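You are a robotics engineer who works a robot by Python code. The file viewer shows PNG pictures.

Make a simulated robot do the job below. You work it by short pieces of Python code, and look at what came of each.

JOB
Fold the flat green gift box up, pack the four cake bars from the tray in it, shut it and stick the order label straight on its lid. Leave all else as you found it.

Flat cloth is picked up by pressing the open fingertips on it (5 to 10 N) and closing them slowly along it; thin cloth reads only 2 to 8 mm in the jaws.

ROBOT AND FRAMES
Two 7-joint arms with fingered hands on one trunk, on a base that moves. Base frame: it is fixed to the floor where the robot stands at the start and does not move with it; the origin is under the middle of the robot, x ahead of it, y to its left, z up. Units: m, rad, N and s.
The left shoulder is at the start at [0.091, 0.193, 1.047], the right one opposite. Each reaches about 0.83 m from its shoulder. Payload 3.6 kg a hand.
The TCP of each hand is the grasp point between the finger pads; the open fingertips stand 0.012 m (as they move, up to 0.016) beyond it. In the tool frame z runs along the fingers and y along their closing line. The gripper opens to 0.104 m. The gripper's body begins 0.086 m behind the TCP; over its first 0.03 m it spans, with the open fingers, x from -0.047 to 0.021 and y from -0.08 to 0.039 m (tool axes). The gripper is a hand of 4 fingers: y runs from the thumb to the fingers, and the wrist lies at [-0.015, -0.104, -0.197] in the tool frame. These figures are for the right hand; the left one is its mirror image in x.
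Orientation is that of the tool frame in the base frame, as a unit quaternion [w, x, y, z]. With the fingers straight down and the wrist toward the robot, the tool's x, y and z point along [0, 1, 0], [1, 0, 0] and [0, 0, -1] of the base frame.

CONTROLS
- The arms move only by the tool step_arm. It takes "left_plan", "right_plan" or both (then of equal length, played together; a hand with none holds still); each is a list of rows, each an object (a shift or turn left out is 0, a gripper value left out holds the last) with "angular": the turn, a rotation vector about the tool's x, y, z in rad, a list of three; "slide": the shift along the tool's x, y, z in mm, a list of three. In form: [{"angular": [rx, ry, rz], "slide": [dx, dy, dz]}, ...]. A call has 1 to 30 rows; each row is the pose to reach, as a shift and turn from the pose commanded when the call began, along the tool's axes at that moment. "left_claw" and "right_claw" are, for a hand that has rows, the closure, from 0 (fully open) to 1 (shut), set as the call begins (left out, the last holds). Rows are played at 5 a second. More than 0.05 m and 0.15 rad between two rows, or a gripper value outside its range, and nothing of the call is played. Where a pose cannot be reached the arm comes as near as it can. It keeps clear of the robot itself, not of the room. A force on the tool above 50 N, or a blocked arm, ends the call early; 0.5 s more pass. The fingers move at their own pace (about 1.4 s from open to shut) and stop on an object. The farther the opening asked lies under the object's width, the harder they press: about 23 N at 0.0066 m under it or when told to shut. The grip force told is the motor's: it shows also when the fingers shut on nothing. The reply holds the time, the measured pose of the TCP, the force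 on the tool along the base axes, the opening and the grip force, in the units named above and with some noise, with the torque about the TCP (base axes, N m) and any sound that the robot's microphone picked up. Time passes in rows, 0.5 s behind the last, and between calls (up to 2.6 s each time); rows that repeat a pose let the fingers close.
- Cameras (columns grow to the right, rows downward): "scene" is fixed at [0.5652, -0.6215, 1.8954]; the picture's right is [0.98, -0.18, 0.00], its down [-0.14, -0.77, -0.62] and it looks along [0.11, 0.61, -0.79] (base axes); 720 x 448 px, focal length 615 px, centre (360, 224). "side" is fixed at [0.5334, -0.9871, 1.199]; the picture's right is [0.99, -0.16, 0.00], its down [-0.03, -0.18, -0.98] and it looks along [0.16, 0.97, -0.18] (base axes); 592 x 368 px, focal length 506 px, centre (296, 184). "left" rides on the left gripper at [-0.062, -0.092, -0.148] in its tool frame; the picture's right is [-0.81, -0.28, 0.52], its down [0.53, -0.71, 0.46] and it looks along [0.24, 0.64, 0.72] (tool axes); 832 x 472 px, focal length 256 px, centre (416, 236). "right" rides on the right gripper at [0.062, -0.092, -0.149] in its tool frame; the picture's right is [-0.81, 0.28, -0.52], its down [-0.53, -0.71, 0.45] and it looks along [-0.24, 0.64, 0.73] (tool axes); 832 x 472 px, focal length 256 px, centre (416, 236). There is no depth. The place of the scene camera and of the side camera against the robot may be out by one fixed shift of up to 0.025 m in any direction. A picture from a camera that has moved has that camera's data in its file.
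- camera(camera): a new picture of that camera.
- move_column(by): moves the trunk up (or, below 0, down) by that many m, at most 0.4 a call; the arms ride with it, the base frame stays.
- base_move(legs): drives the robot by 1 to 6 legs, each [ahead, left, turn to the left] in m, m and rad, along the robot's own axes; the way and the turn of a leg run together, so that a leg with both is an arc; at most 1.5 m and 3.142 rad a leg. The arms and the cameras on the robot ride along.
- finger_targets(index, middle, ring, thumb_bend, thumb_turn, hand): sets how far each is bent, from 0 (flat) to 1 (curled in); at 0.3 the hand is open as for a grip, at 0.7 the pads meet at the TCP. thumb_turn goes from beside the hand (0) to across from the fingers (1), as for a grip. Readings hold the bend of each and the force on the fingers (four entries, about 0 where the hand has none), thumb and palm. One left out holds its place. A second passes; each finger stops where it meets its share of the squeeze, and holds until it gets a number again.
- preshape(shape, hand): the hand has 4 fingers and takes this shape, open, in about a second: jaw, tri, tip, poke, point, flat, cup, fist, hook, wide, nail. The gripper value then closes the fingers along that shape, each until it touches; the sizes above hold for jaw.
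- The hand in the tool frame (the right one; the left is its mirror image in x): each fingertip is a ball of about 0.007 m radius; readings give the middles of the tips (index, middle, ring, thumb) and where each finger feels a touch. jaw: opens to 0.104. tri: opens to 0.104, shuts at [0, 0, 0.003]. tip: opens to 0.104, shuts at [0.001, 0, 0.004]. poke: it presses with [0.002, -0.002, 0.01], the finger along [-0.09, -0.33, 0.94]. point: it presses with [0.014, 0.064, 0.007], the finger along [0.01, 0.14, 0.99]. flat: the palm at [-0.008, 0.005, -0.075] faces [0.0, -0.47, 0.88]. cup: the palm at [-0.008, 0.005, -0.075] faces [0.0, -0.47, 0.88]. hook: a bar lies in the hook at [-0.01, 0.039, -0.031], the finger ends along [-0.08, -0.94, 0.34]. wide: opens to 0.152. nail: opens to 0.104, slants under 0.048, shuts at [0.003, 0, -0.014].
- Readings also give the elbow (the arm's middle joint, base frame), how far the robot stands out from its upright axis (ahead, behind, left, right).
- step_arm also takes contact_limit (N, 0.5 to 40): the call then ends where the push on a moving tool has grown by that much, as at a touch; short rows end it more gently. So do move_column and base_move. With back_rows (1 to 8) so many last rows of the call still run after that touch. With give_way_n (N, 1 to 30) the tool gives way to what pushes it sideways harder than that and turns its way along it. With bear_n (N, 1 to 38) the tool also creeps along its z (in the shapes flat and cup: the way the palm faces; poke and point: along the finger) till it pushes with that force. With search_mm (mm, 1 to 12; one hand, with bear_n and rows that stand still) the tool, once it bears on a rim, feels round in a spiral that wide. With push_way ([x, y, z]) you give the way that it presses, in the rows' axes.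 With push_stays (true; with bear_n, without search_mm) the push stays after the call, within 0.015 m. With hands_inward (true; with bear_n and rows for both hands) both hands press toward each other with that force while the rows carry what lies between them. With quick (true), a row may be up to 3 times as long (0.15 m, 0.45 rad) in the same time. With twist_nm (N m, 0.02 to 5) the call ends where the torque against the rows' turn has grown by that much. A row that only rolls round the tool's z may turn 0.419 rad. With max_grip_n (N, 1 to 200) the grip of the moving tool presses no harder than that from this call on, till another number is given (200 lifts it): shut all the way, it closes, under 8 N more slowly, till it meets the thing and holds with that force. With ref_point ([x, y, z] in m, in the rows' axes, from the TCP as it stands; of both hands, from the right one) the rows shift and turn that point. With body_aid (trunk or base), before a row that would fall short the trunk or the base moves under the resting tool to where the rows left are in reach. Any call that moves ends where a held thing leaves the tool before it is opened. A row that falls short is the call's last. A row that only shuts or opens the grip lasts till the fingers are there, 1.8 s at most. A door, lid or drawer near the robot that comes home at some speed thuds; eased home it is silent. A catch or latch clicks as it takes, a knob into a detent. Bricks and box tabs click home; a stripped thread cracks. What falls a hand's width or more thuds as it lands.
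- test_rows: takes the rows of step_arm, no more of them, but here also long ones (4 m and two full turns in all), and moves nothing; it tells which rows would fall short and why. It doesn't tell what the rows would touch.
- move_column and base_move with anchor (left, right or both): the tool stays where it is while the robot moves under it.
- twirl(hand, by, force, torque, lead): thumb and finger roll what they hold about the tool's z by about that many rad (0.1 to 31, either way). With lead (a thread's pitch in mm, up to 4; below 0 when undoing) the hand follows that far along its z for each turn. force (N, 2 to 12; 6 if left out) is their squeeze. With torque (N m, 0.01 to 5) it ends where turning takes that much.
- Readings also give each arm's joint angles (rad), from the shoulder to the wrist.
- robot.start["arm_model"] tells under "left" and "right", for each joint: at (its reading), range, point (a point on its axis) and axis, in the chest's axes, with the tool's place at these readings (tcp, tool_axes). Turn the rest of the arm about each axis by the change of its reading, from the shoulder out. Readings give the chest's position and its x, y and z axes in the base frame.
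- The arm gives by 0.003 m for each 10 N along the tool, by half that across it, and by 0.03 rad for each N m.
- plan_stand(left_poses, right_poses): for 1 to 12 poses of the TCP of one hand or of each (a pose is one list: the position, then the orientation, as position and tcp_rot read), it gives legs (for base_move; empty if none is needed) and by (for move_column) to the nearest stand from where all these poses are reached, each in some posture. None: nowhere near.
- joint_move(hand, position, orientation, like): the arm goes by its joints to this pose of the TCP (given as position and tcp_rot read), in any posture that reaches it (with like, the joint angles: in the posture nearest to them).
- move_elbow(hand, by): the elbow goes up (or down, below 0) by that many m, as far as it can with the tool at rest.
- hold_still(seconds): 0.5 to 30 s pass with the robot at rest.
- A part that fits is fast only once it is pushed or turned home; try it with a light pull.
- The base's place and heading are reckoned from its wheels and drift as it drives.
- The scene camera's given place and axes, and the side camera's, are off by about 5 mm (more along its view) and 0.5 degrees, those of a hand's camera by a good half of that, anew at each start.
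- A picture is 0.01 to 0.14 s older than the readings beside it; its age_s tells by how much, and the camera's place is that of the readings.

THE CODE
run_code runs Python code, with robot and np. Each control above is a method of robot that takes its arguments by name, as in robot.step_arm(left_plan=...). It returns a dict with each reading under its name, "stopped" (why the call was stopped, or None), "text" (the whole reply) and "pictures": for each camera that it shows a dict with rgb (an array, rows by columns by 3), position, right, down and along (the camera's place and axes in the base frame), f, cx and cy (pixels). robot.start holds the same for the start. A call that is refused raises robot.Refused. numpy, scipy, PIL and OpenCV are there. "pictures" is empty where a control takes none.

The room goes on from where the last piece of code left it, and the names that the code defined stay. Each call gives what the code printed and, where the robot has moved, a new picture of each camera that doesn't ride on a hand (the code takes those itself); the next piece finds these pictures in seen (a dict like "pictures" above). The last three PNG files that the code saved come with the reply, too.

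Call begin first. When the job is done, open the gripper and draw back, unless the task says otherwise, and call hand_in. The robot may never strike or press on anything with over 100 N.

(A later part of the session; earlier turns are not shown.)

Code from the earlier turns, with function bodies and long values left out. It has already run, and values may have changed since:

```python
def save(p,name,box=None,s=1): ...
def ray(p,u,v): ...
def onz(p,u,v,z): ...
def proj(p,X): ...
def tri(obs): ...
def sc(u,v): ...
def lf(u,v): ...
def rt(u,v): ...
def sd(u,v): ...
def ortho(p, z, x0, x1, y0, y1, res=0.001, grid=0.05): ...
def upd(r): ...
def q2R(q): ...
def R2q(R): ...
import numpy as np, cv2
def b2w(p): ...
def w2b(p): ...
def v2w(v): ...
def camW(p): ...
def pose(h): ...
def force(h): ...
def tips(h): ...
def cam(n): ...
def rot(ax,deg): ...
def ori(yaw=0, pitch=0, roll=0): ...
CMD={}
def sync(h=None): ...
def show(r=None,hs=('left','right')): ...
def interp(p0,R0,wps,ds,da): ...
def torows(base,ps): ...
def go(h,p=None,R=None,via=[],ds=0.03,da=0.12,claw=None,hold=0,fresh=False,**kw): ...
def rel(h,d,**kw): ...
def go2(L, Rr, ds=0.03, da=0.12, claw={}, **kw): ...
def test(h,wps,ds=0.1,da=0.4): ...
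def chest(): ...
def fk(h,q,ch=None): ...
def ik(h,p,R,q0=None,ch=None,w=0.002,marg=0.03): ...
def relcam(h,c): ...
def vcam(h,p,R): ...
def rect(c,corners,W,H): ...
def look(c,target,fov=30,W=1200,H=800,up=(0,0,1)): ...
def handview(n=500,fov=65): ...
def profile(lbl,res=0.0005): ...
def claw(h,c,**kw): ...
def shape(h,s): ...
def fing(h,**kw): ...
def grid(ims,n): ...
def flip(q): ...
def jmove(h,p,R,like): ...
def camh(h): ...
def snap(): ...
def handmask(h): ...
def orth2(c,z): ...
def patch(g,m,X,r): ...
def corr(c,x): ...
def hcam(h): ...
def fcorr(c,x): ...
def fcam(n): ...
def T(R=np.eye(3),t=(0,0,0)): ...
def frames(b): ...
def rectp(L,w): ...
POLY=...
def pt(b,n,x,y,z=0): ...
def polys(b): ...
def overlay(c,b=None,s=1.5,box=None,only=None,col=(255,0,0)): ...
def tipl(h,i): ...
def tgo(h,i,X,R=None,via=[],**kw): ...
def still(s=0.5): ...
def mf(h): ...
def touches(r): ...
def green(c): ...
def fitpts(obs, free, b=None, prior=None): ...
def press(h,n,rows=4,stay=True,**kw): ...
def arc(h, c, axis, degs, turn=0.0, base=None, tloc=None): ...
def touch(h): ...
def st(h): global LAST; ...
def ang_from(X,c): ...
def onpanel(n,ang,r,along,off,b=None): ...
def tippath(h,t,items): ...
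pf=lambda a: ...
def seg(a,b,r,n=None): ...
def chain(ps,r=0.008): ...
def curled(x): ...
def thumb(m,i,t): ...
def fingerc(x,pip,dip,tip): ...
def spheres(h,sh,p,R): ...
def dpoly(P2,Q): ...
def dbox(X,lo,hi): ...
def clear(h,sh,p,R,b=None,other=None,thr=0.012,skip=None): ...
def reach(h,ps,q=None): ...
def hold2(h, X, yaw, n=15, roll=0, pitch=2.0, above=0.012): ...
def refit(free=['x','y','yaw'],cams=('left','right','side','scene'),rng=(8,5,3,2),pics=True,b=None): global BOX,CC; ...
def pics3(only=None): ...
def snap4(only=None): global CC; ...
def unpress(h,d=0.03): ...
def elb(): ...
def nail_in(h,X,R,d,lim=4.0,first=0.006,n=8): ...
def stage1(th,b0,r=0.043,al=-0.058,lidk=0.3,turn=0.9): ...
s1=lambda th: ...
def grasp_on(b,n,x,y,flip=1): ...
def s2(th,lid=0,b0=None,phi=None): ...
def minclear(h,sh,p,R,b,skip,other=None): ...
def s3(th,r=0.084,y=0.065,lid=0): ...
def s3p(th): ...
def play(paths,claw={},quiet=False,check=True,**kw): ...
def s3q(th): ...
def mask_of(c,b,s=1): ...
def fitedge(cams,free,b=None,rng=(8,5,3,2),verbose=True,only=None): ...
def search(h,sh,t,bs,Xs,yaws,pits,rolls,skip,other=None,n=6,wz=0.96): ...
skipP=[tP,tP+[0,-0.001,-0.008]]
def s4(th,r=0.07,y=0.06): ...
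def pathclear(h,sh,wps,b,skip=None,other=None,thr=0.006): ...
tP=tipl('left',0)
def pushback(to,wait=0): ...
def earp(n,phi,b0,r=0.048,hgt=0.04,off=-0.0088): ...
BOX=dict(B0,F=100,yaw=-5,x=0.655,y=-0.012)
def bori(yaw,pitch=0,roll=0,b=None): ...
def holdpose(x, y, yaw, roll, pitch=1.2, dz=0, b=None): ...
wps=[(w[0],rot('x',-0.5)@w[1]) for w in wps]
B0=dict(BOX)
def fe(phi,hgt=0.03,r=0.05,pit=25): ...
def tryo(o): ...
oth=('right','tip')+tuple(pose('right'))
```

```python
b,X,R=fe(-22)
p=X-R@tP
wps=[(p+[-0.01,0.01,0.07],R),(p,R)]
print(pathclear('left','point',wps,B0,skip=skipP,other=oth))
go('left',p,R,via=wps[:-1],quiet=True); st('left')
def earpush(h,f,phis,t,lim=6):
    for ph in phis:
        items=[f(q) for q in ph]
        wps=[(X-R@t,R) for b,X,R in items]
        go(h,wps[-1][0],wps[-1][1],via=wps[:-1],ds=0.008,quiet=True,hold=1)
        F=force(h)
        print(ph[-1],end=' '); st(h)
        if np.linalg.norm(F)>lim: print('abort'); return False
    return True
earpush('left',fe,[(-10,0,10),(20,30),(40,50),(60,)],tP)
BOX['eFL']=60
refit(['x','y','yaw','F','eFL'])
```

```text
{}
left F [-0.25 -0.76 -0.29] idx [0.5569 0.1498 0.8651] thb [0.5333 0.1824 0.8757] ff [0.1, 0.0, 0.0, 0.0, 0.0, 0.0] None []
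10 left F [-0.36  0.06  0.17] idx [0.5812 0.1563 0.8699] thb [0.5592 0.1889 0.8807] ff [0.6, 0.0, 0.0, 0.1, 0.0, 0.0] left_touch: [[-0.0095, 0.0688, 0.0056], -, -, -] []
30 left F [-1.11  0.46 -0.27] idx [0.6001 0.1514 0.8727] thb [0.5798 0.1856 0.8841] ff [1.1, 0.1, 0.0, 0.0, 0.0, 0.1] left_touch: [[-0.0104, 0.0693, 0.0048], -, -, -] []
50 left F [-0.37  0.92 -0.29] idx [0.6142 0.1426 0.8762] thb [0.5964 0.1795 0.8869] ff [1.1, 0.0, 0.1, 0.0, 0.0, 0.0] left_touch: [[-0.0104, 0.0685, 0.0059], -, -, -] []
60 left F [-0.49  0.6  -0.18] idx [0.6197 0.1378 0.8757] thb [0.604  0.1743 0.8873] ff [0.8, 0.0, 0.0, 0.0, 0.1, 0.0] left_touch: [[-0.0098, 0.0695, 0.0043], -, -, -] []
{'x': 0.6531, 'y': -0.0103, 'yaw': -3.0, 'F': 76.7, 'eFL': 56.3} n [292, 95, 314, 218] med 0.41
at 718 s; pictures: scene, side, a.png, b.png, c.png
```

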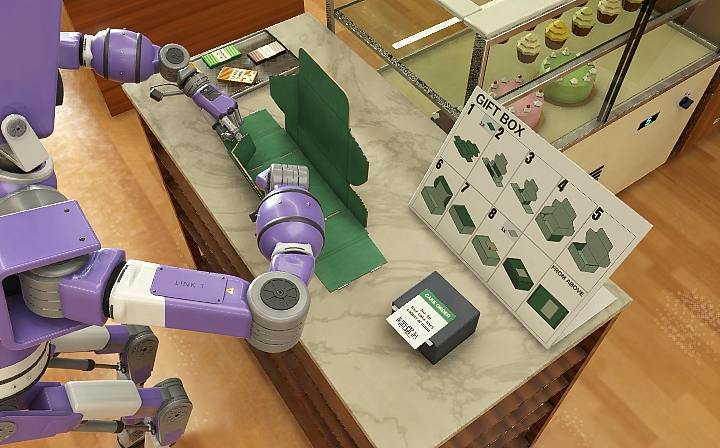

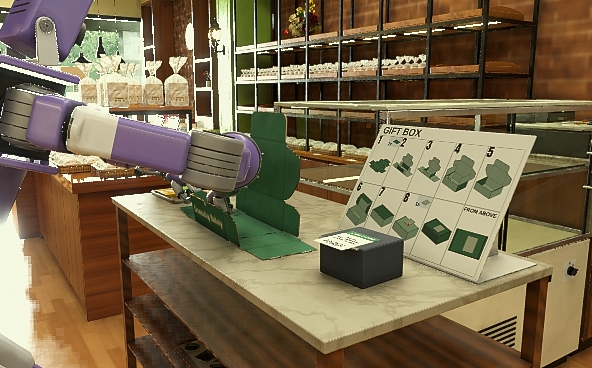

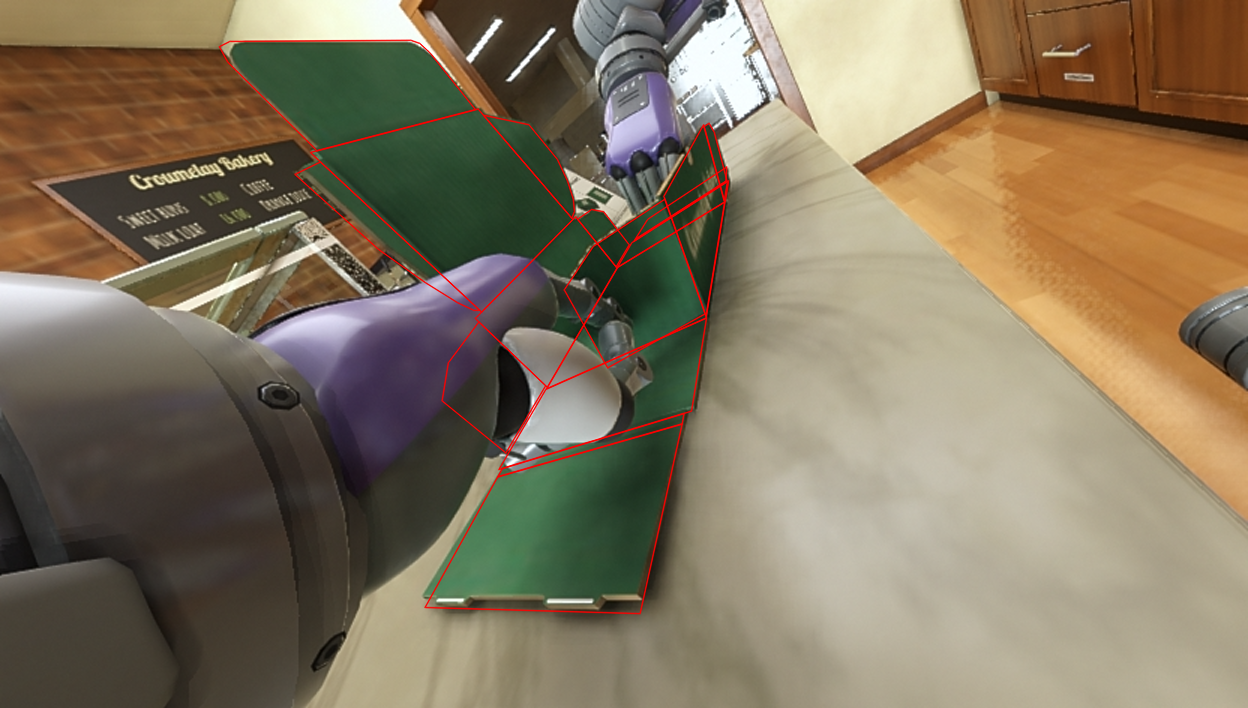

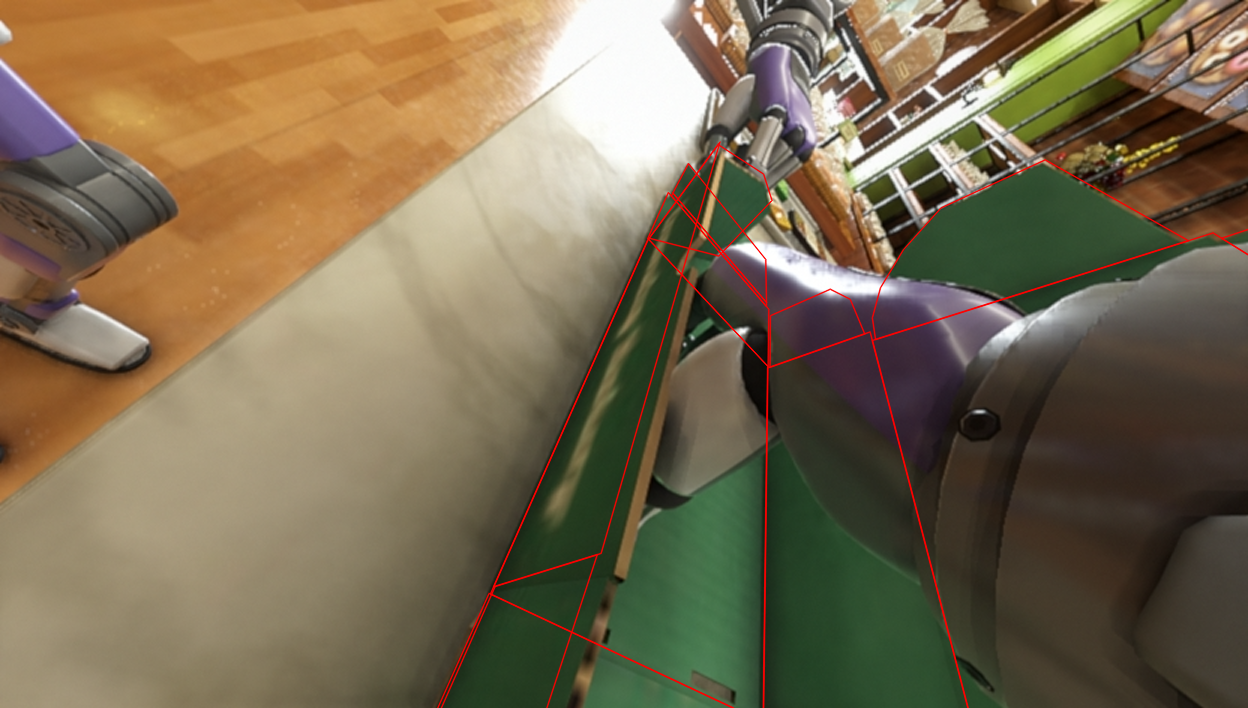

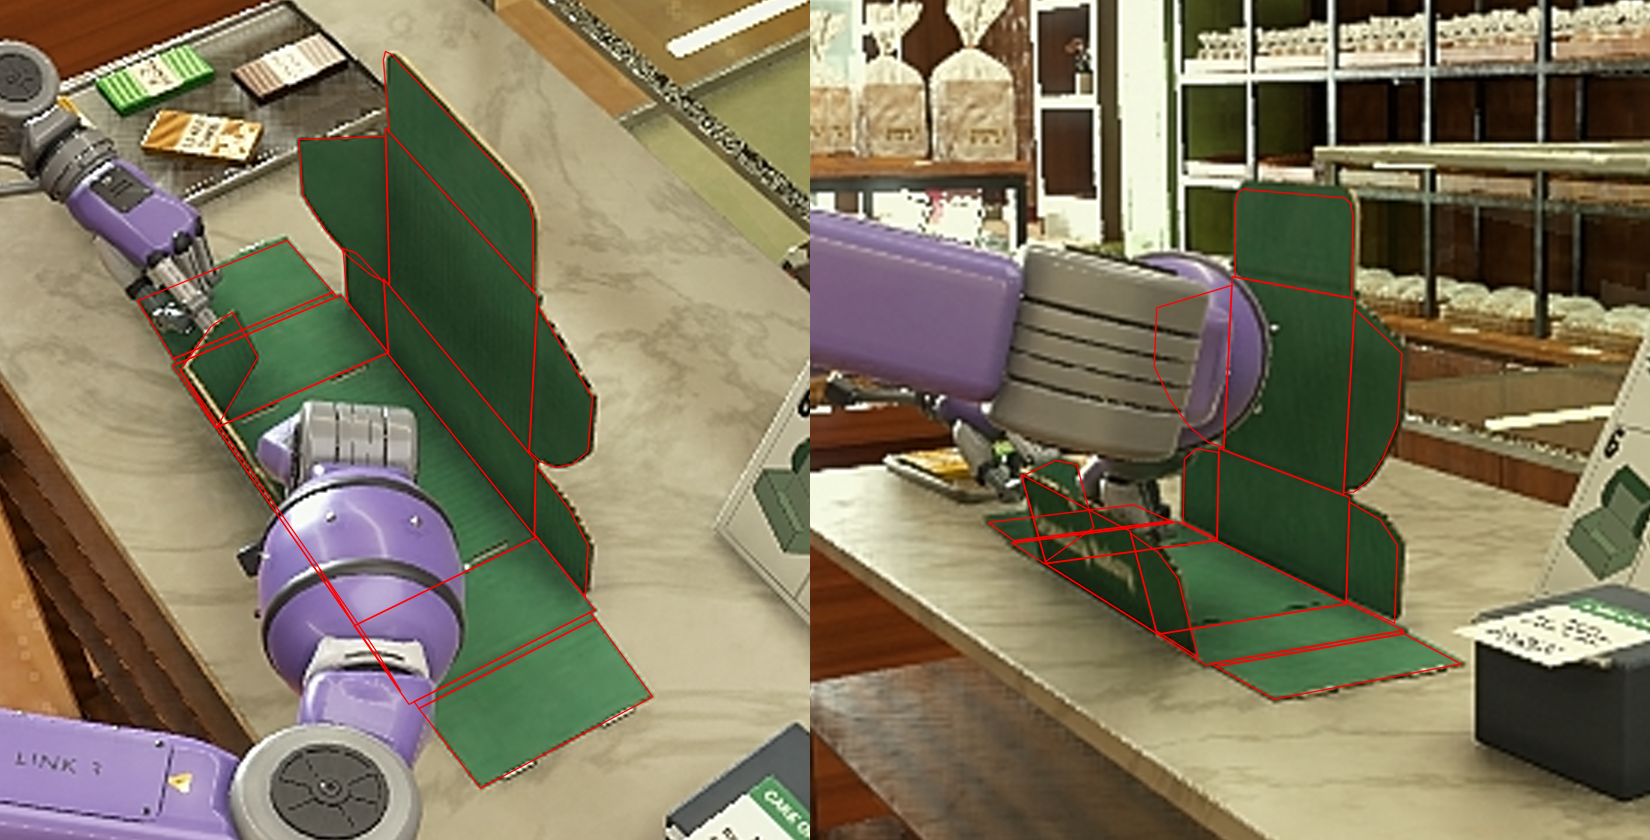

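```python
earpush('left',fe,[(70,80,90),(100,110),(120,),(128,),(134,)],tP,lim=4)
BOX['eFL']=128
refit(['x','y','yaw','F','eFL'],rng=(12,8,5,3))
```

```text
90 left F [-0.61  1.09  0.03] idx [0.6307 0.1124 0.8778] thb [0.6199 0.1507 0.8893] ff [0.9, 0.0, 0.1, 0.0, 0.0, 0.1] left_touch: [[-0.0185, 0.0683, 0.0047], -, -, -] []
110 left F [0.21 0.7  0.04] idx [0.6276 0.0954 0.8752] thb [0.6206 0.1339 0.8878] ff [0.7, 0.0, 0.0, 0.0, 0.1, 0.1] left_touch: [[-0.0169, 0.0664, 0.0061], -, -, -] []
120 left F [ 0.06  1.11 -0.17] idx [0.6265 0.0858 0.876 ] thb [0.6209 0.1259 0.8868] ff [0.8, 0.0, 0.0, 0.0, 0.0, 0.0] left_touch: [[-0.0187, 0.0671, 0.005], -, -, -] []
128 left F [0.63 0.96 0.21] idx [0.623  0.0795 0.8781] thb [0.6184 0.1197 0.8889] ff [0.8, 0.0, 0.0, 0.0, 0.0, 0.0] left_touch: [[-0.0193, 0.0678, 0.0045], -, -, -] []
134 left F [ 0.57  1.54 -0.04] idx [0.6197 0.0749 0.8773] thb [0.6151 0.1151 0.888 ] ff [1.1, 0.0, 0.0, 0.1, 0.0, 0.1] left_touch: [[-0.0193, 0.0683, 0.0044], -, -, -] []
{'x': 0.6532, 'y': -0.0108, 'yaw': -3.1, 'F': 78.2, 'eFL': 141.6} n [249, 92, 307, 224] med 0.38
at 735 s; pictures: scene, side, a.png, b.png, c.png
```

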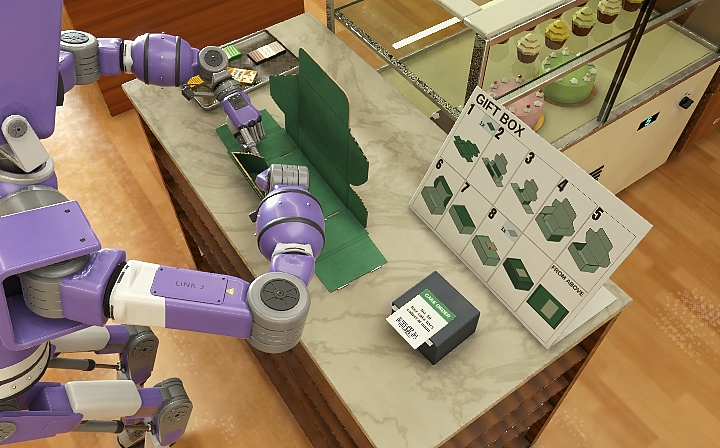

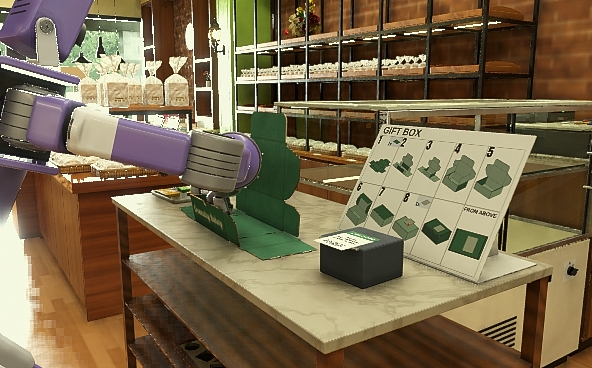

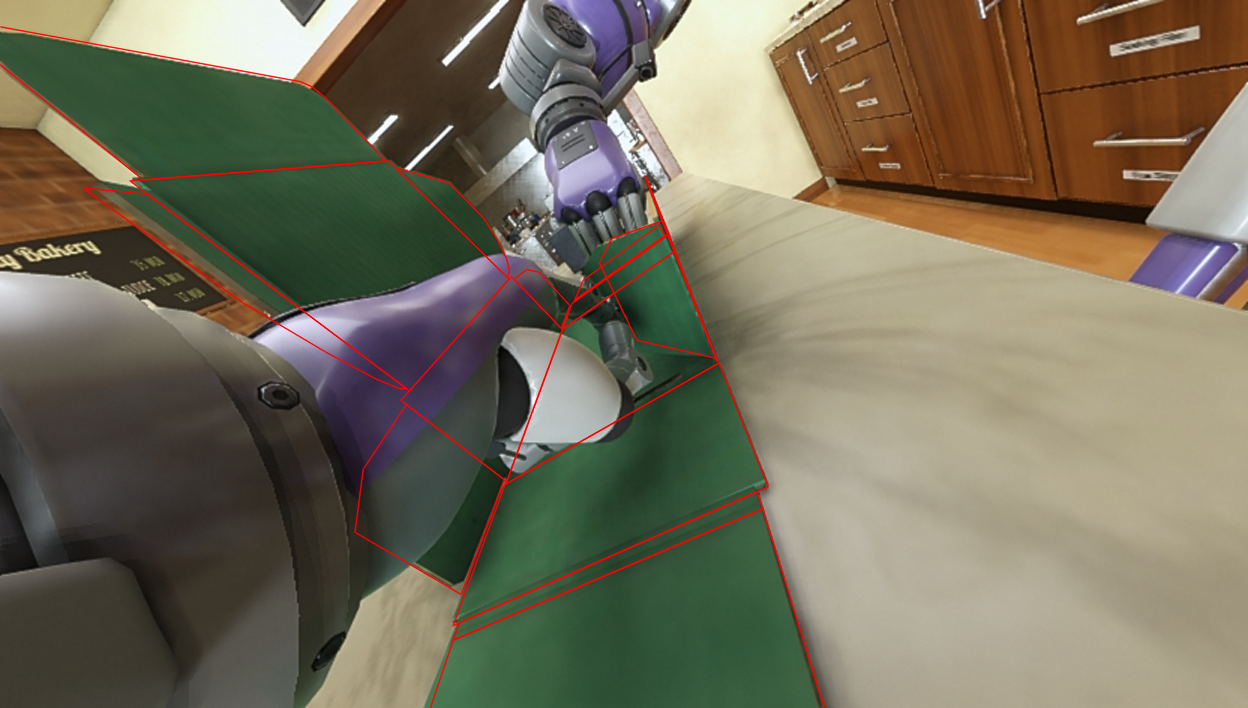

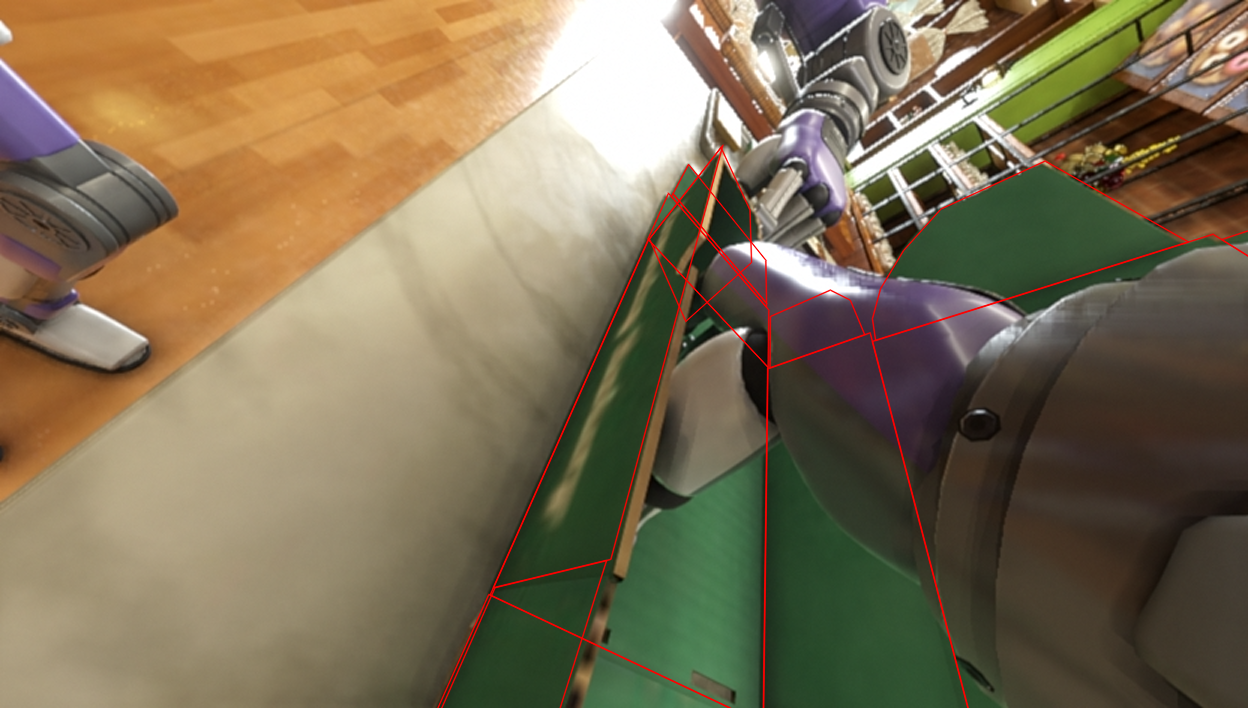

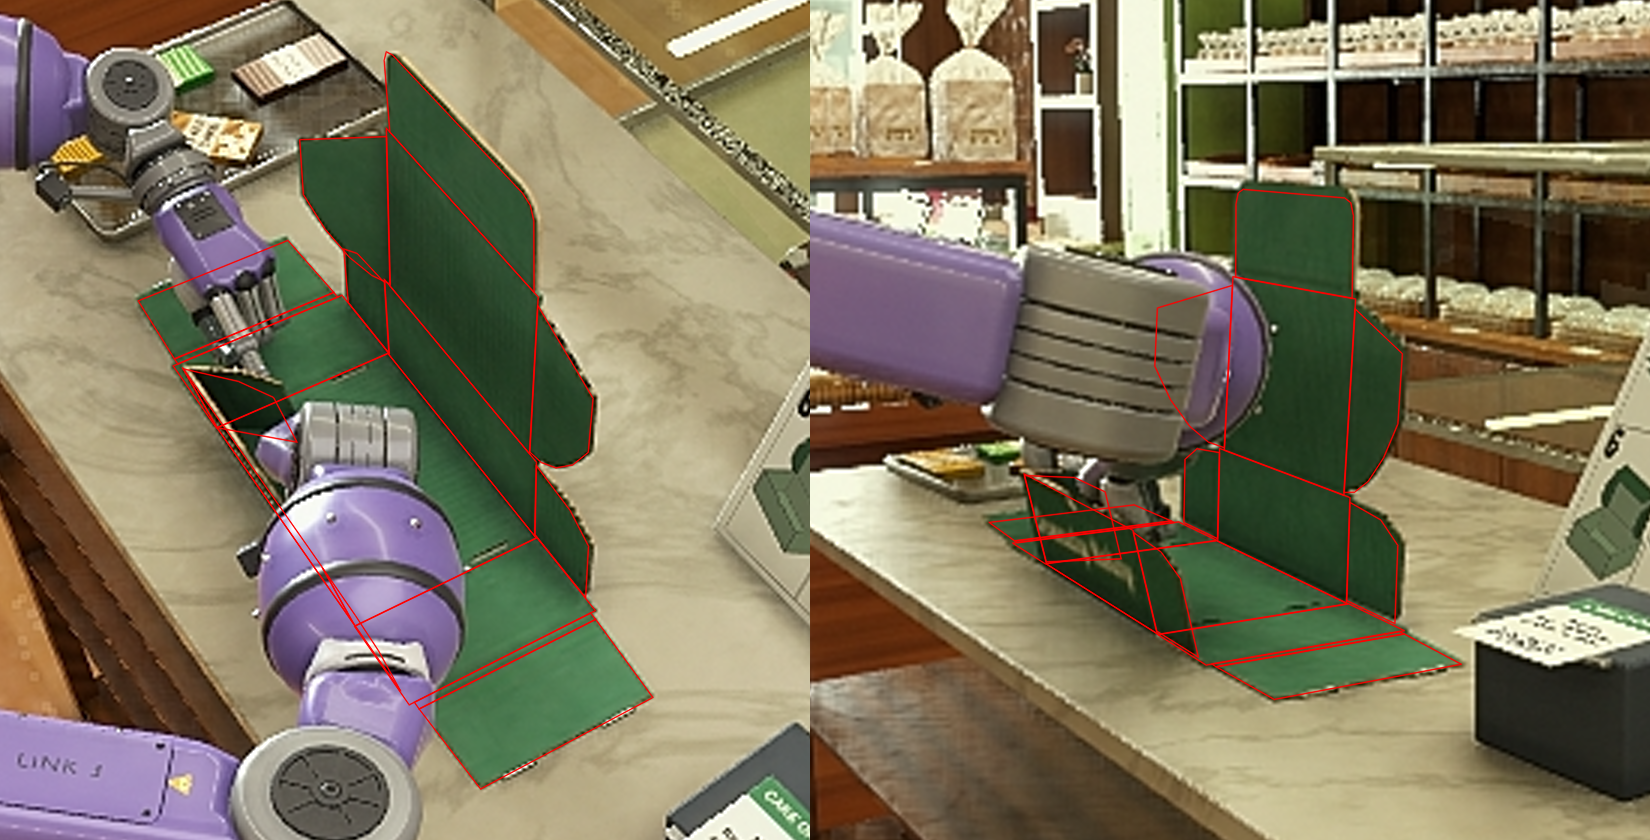

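```python
wps=[(X-R@tP,R) for b,X,R in [fe(q) for q in (120,100,80,60)]]
p,R=wps[-1]
wps.append((p+[0,0.05,0.04],R))
go('left',wps[-1][0],wps[-1][1],via=wps[:-1],ds=0.015,quiet=True)
BOX['eFL']=85;BOX['F']=79
refit(['x','y','yaw','F','eFL'],rng=(12,8,5,3))
```

```text
{'x': 0.6534, 'y': -0.0104, 'yaw': -3.0, 'F': 76.4, 'eFL': 122.9} n [309, 105, 303, 240] med 0.37
at 743 s; pictures: scene, side, a.png, b.png, c.png
```

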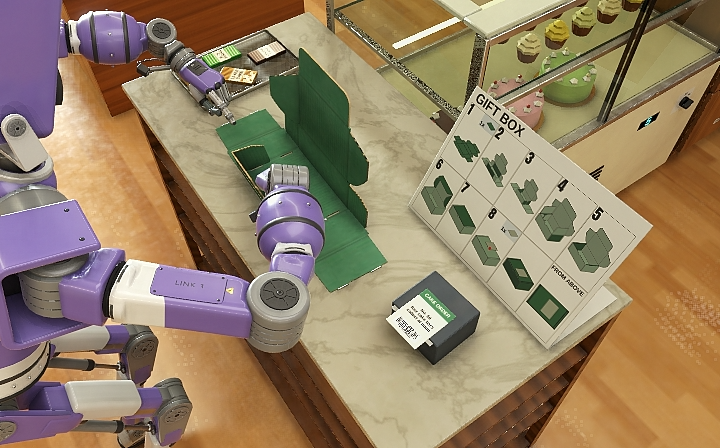

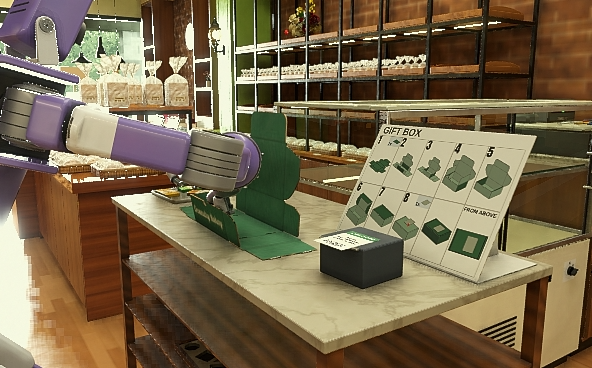

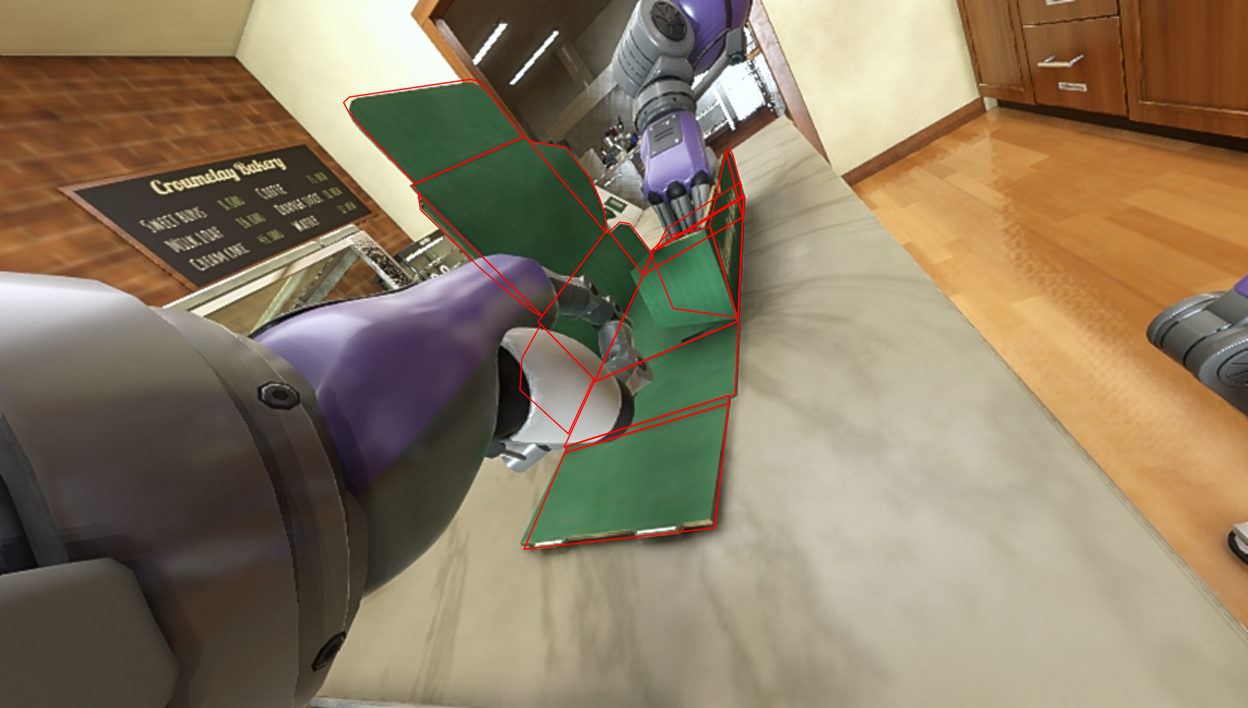

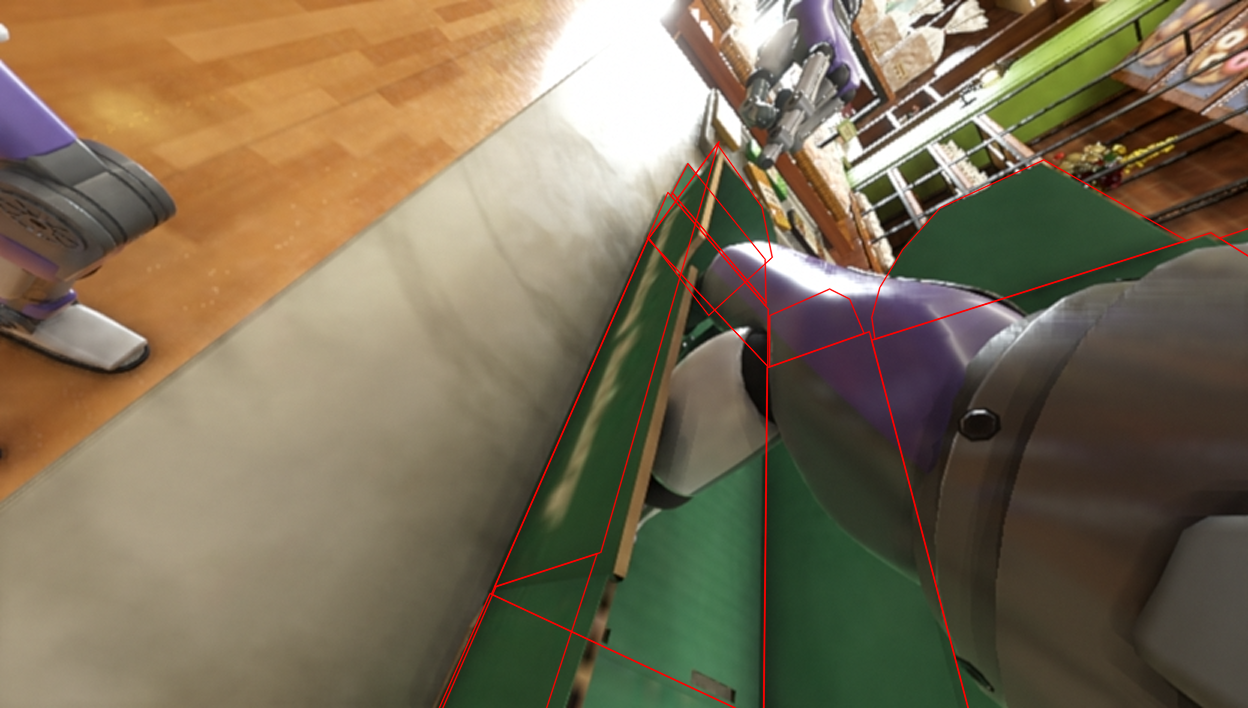

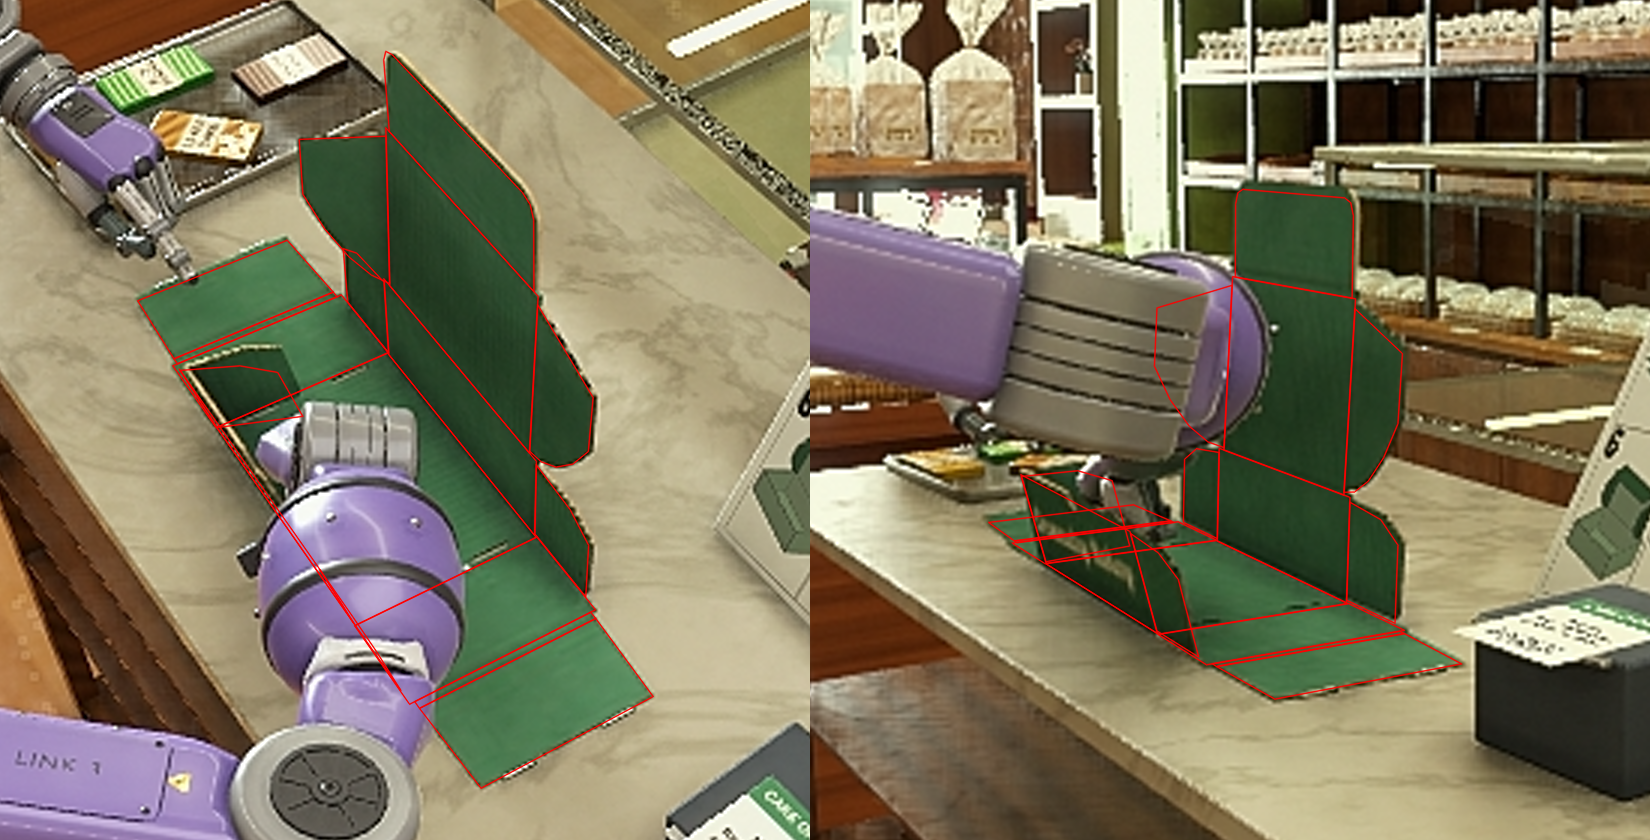

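```python
import cv2
from scipy.ndimage import map_coordinates, gaussian_filter
def getcams(names=('left','right','scene','side')):
    return {n:(hcam(n) if n in('left','right') else fcam(n)) for n in names}
def edgescore(cs,b,panels,zoff=0):
    tot=0
    for n,c in cs.items():
        if 'L' not in c:
            c['L']=gaussian_filter(np.log(c['rgb'].astype(float)+12),(0.7,0.7,0))
        L=c['L']; H,W=L.shape[:2]
        for pn in panels:
            P=np.array(POLY[pn]); 
            for i in range(len(P)):
                a,d=P[i],P[(i+1)%len(P)]
                if abs(a[0])<1e-6 and abs(d[0])<1e-6: continue
                ln=np.linalg.norm(d-a); k=max(2,int(ln/0.004))
                A=pt(b,pn,a[0],a[1],zoff); D=pt(b,pn,d[0],d[1],zoff)
                X=A+(D-A)*((np.arange(k)+0.5)/k)[:,None]
                q=X-c['position']; z=q@c['along']
                if (z<0.02).any(): continue
                u=c['cx']+c['f']*(q@c['right'])/z; v=c['cy']+c['f']*(q@c['down'])/z
                t=np.array([u[-1]-u[0],v[-1]-v[0]]); 
                if np.linalg.norm(t)<1e-3: continue
                t/=np.linalg.norm(t); nn=np.array([-t[1],t[0]])
                ok=(u>2)&(u<W-3)&(v>2)&(v<H-3)
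                if not ok.any(): continue
                u=u[ok];v=v[ok]
                g=np.stack([map_coordinates(L[...,ch],[v+nn[1]-.5,u+nn[0]-.5],order=1)-map_coordinates(L[...,ch],[v-nn[1]-.5,u-nn[0]-.5],order=1) for ch in range(3)],1)
                tot+=np.minimum(np.linalg.norm(g,axis=1),0.35).sum()
    return tot
def scan(key,vals,panels=None,cs=None,b=None,setit=True):
    cs=cs or getcams(); b=dict(b or BOX); panels=panels or [key]
    sc_=[]
    for v in vals:
        b[key]=v; sc_.append(edgescore(cs,b,panels))
    sc_=np.array(sc_); i=int(np.argmax(sc_))
    pk=[(float(vals[j]),round(float(sc_[j]),1)) for j in range(len(vals)) if (j==0 or sc_[j]>sc_[j-1]) and (j==len(vals)-1 or sc_[j]>sc_[j+1])]
    print(key,'peaks',sorted(pk,key=lambda x:-x[1])[:4])
    if setit: BOX[key]=float(vals[i])
    return cs
cs=getcams(); print(cs['left'].keys())
scan('F',np.arange(70,100,1.),['F','eFR'],cs)
scan('eFL',np.arange(60,140,1.),None,cs)
snap4()
```

```text
dict_keys(['position', 'right', 'down', 'along', 'f', 'cx', 'cy', 'age_s', 'rgb', 'hand', 'tp'])
F peaks [(78.0, 140.8), (70.0, 103.5), (99.0, 85.5)]
eFL peaks [(100.0, 44.9), (77.0, 31.0), (120.0, 30.9), (68.0, 30.6)]
at 749 s; pictures: a.png, b.png, c.png
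```

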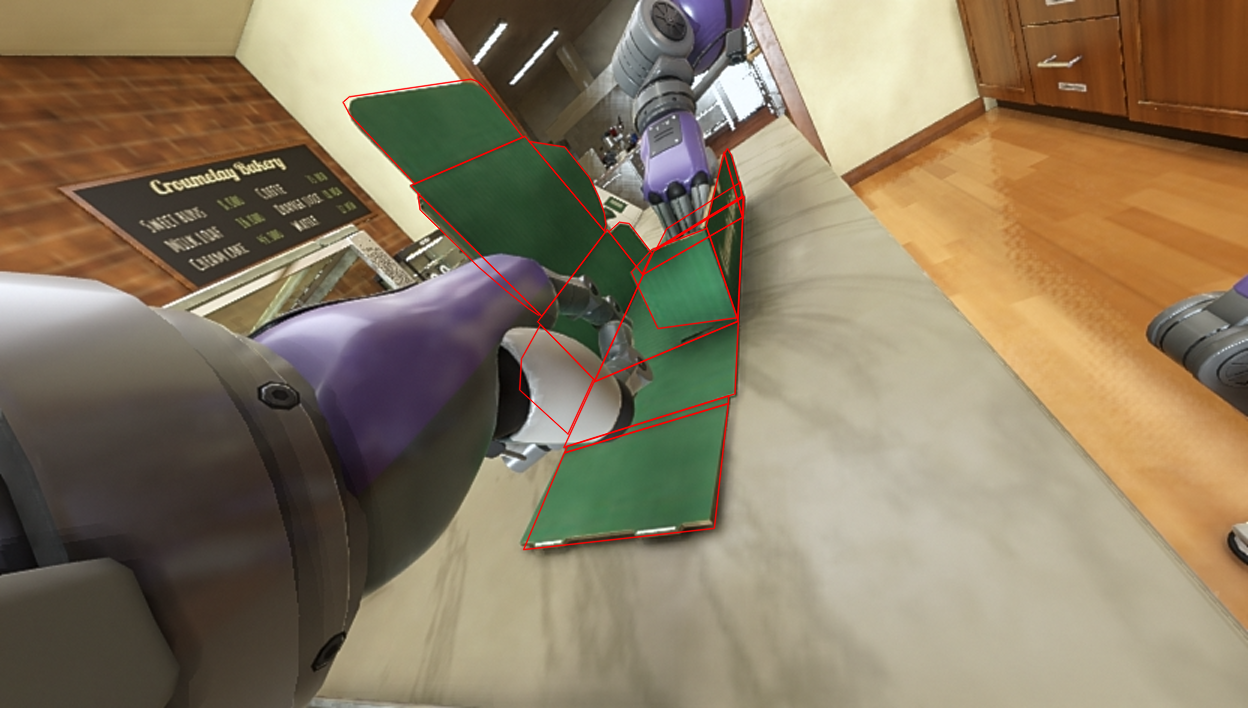

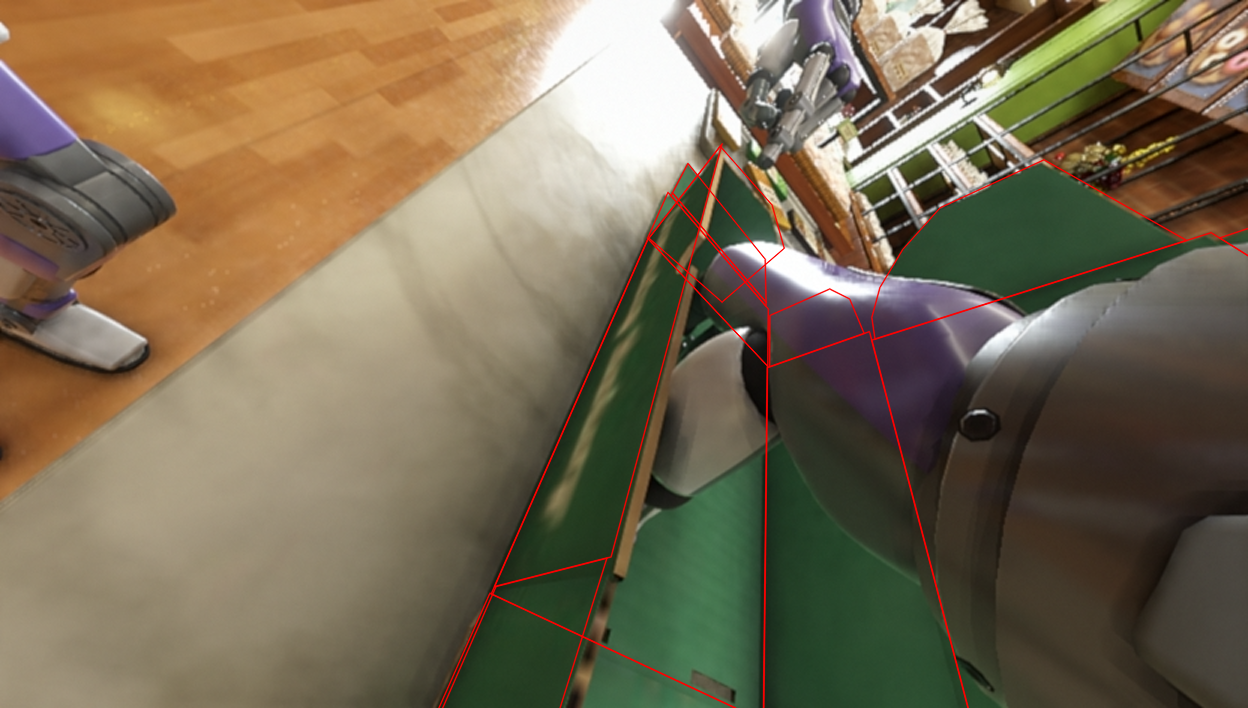

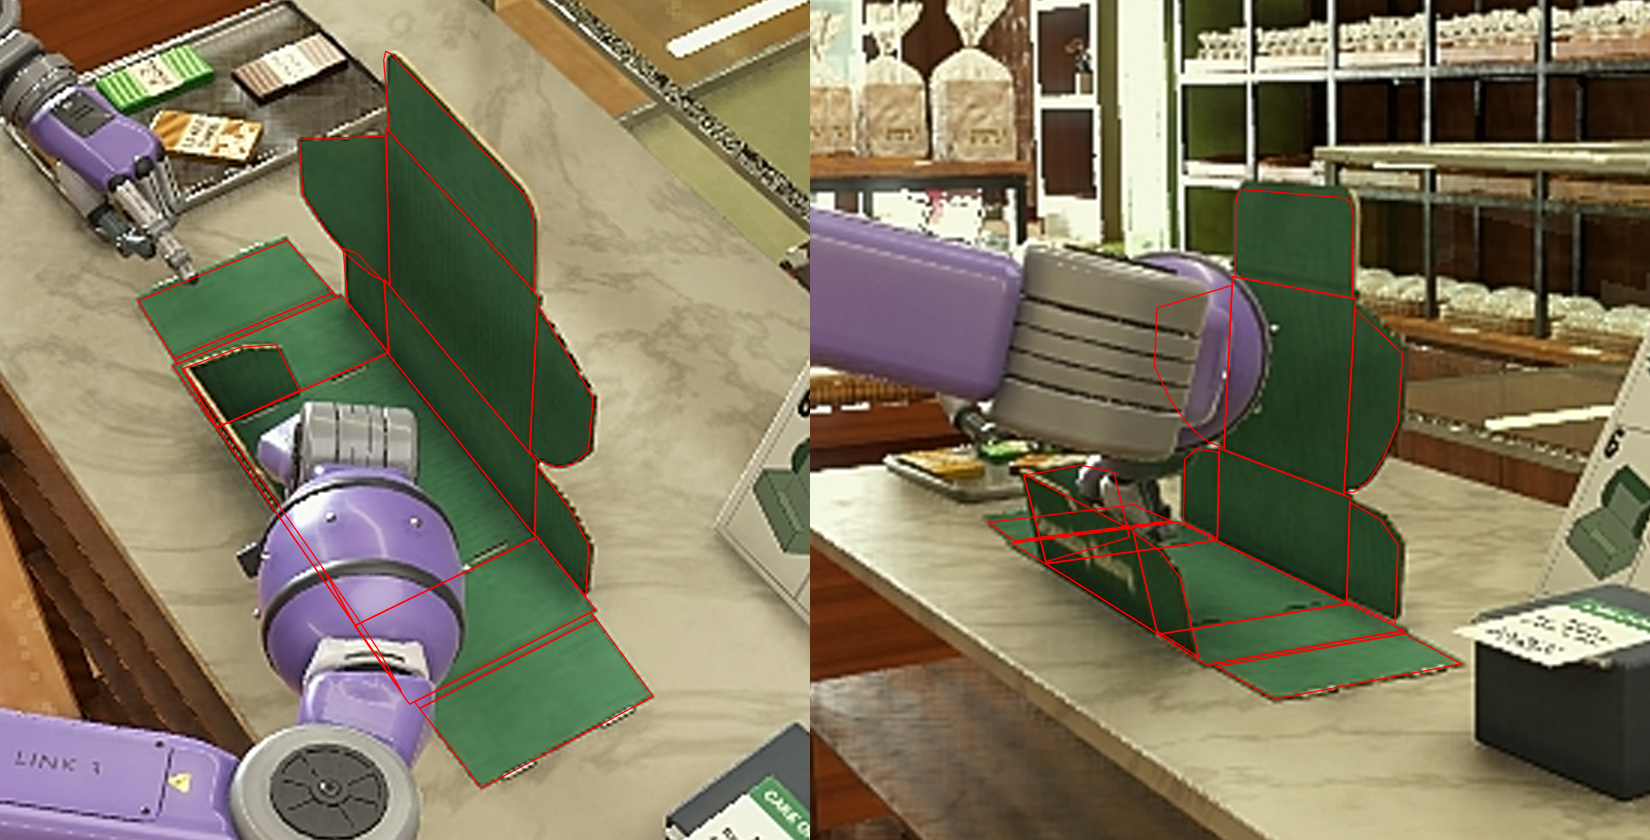

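```python
b=dict(BOX); b['B']=85; b['F']=88
for yaw in (0,15,30,45,60,75,90):
    for roll in (-25,-15,-5,5):
        # find x so that B clearance ~0
        for x in np.arange(0.066,-0.01,-0.002):
            p,R=holdpose(x,-0.03,yaw,roll)
            c=clear('right','tip',p,R,b,thr=0.03)
            m=min([c[k][0] for k in c if k in('B','lid','tuck','fR','eBR')] or [30])
            if m>=0: break
        print(yaw,roll,round(x,3),{k:v for k,v in c.items() if k not in('bot','table') and v[0]<15})
```

```text
0 -25 0.012 {'B': (0, [2, 54, 4])}
0 -15 0.012 {'B': (0, [2, 54, 4])}
0 -5 0.012 {'B': (0, [2, 54, 4])}
0 5 0.012 {'B': (0, [2, 54, 4])}
15 -25 0.014 {'B': (0, [2, 54, 4])}
15 -15 0.014 {'B': (0, [2, 54, 4])}
15 -5 0.014 {'B': (0, [2, 54, 4])}
15 5 0.014 {'B': (0, [2, 54, 4])}
30 -25 0.02 {'B': (0, [2, 54, 4])}
30 -15 0.02 {'B': (0, [2, 54, 4])}
30 -5 0.02 {'B': (0, [2, 54, 4]), 'lid': (13, [-32, 26, -83])}
30 5 0.02 {'B': (0, [2, 54, 4]), 'lid': (5, [-32, 26, -83])}
45 -25 0.028 {'B': (0, [2, 54, 4])}
45 -15 0.028 {'B': (1, [2, 54, 4])}
45 -5 0.028 {'B': (1, [2, 54, 4]), 'lid': (4, [-32, 26, -83])}
45 5 0.02 {'B': (5, [-32, 26, -83]), 'lid': (0, [-32, 26, -83])}
60 -25 0.04 {'B': (0, [2, 54, 4])}
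60 -15 0.038 {'B': (0, [-28, 27, -29]), 'lid': (9, [-28, 28, -55])}
60 -5 0.032 {'B': (0, [-28, 27, -29]), 'lid': (1, [-32, 26, -83])}
60 5 0.018 {'B': (6, [-32, 26, -83]), 'lid': (1, [-32, 26, -83])}
75 -25 0.05 {'B': (0, [-28, 27, -29]), 'lid': (12, [-28, 28, -48])}
75 -15 0.042 {'B': (1, [-28, 27, -29]), 'lid': (10, [-32, 26, -83])}
75 -5 0.036 {'B': (0, [-28, 27, -29]), 'lid': (0, [-32, 26, -83])}
75 5 0.02 {'B': (6, [-32, 26, -83]), 'lid': (1, [-32, 26, -83]), 'fR': (12, [-15, -104, -197])}
90 -25 0.056 {'B': (0, [-28, 27, -29]), 'lid': (13, [-28, 28, -48])}
90 -15 0.048 {'B': (1, [-28, 27, -29]), 'lid': (10, [-32, 26, -83])}
90 -5 0.038 {'B': (4, [-28, 27, -29]), 'lid': (4, [-32, 26, -83]), 'fR': (0, [-15, -104, -197])}
90 5 0.002 {'lid': (12, [-15, -104, -197]), 'fR': (1, [-15, -104, -197])}
at 749 s; pictures: none, as the robot has not moved
```

```python
unpress('right',0.012); sync()
p,R=holdpose(0.040,-0.035,90,-20)
p0,R0=CMD['right']
wps=[(p0+[0.02,0,0.008],R0),(p+[-0.01,0,0.02],R),(p+[0,0,0.005],R)]
b=dict(BOX); b['F']=88
print(pathclear('right','tip',wps,b))
go('right',wps[-1][0],R,via=wps[:-1],ds=0.02,quiet=True)
press('right',16,rows=8); st('right')
cs=getcams()
scan('F',np.arange(70,100,1.),['F','eFR','eFL'],cs)
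scan('eFL',np.arange(60,140,1.),None,cs)
refit(['x','y','yaw','B','lid'])
```

```text
{'bot': (3, [0, -59, 2]), 'table': (5, [0, -59, 2])}
right F [-4.52 -1.84 16.25] idx [0.6986 0.0109 0.8475] thb [ 0.6918 -0.1109  0.8491] ff [5.7, 0.0, 0.0, 0.0, 10.0, 0.0] right_touch: [[0.003, 0.0643, 0.0065], -, -, [0.0037, -0.0669, 0.007]] []
F peaks [(88.0, 162.6), (93.0, 156.3), (72.0, 116.3)]
eFL peaks [(101.0, 44.8), (80.0, 31.1), (60.0, 26.0), (69.0, 25.7)]
{'x': 0.653, 'y': -0.0116, 'yaw': -3.2, 'B': 87.0, 'lid': -1.1} n [278, 70, 302, 289] med 0.37
at 763 s; pictures: scene, side, a.png, b.png, c.png
```

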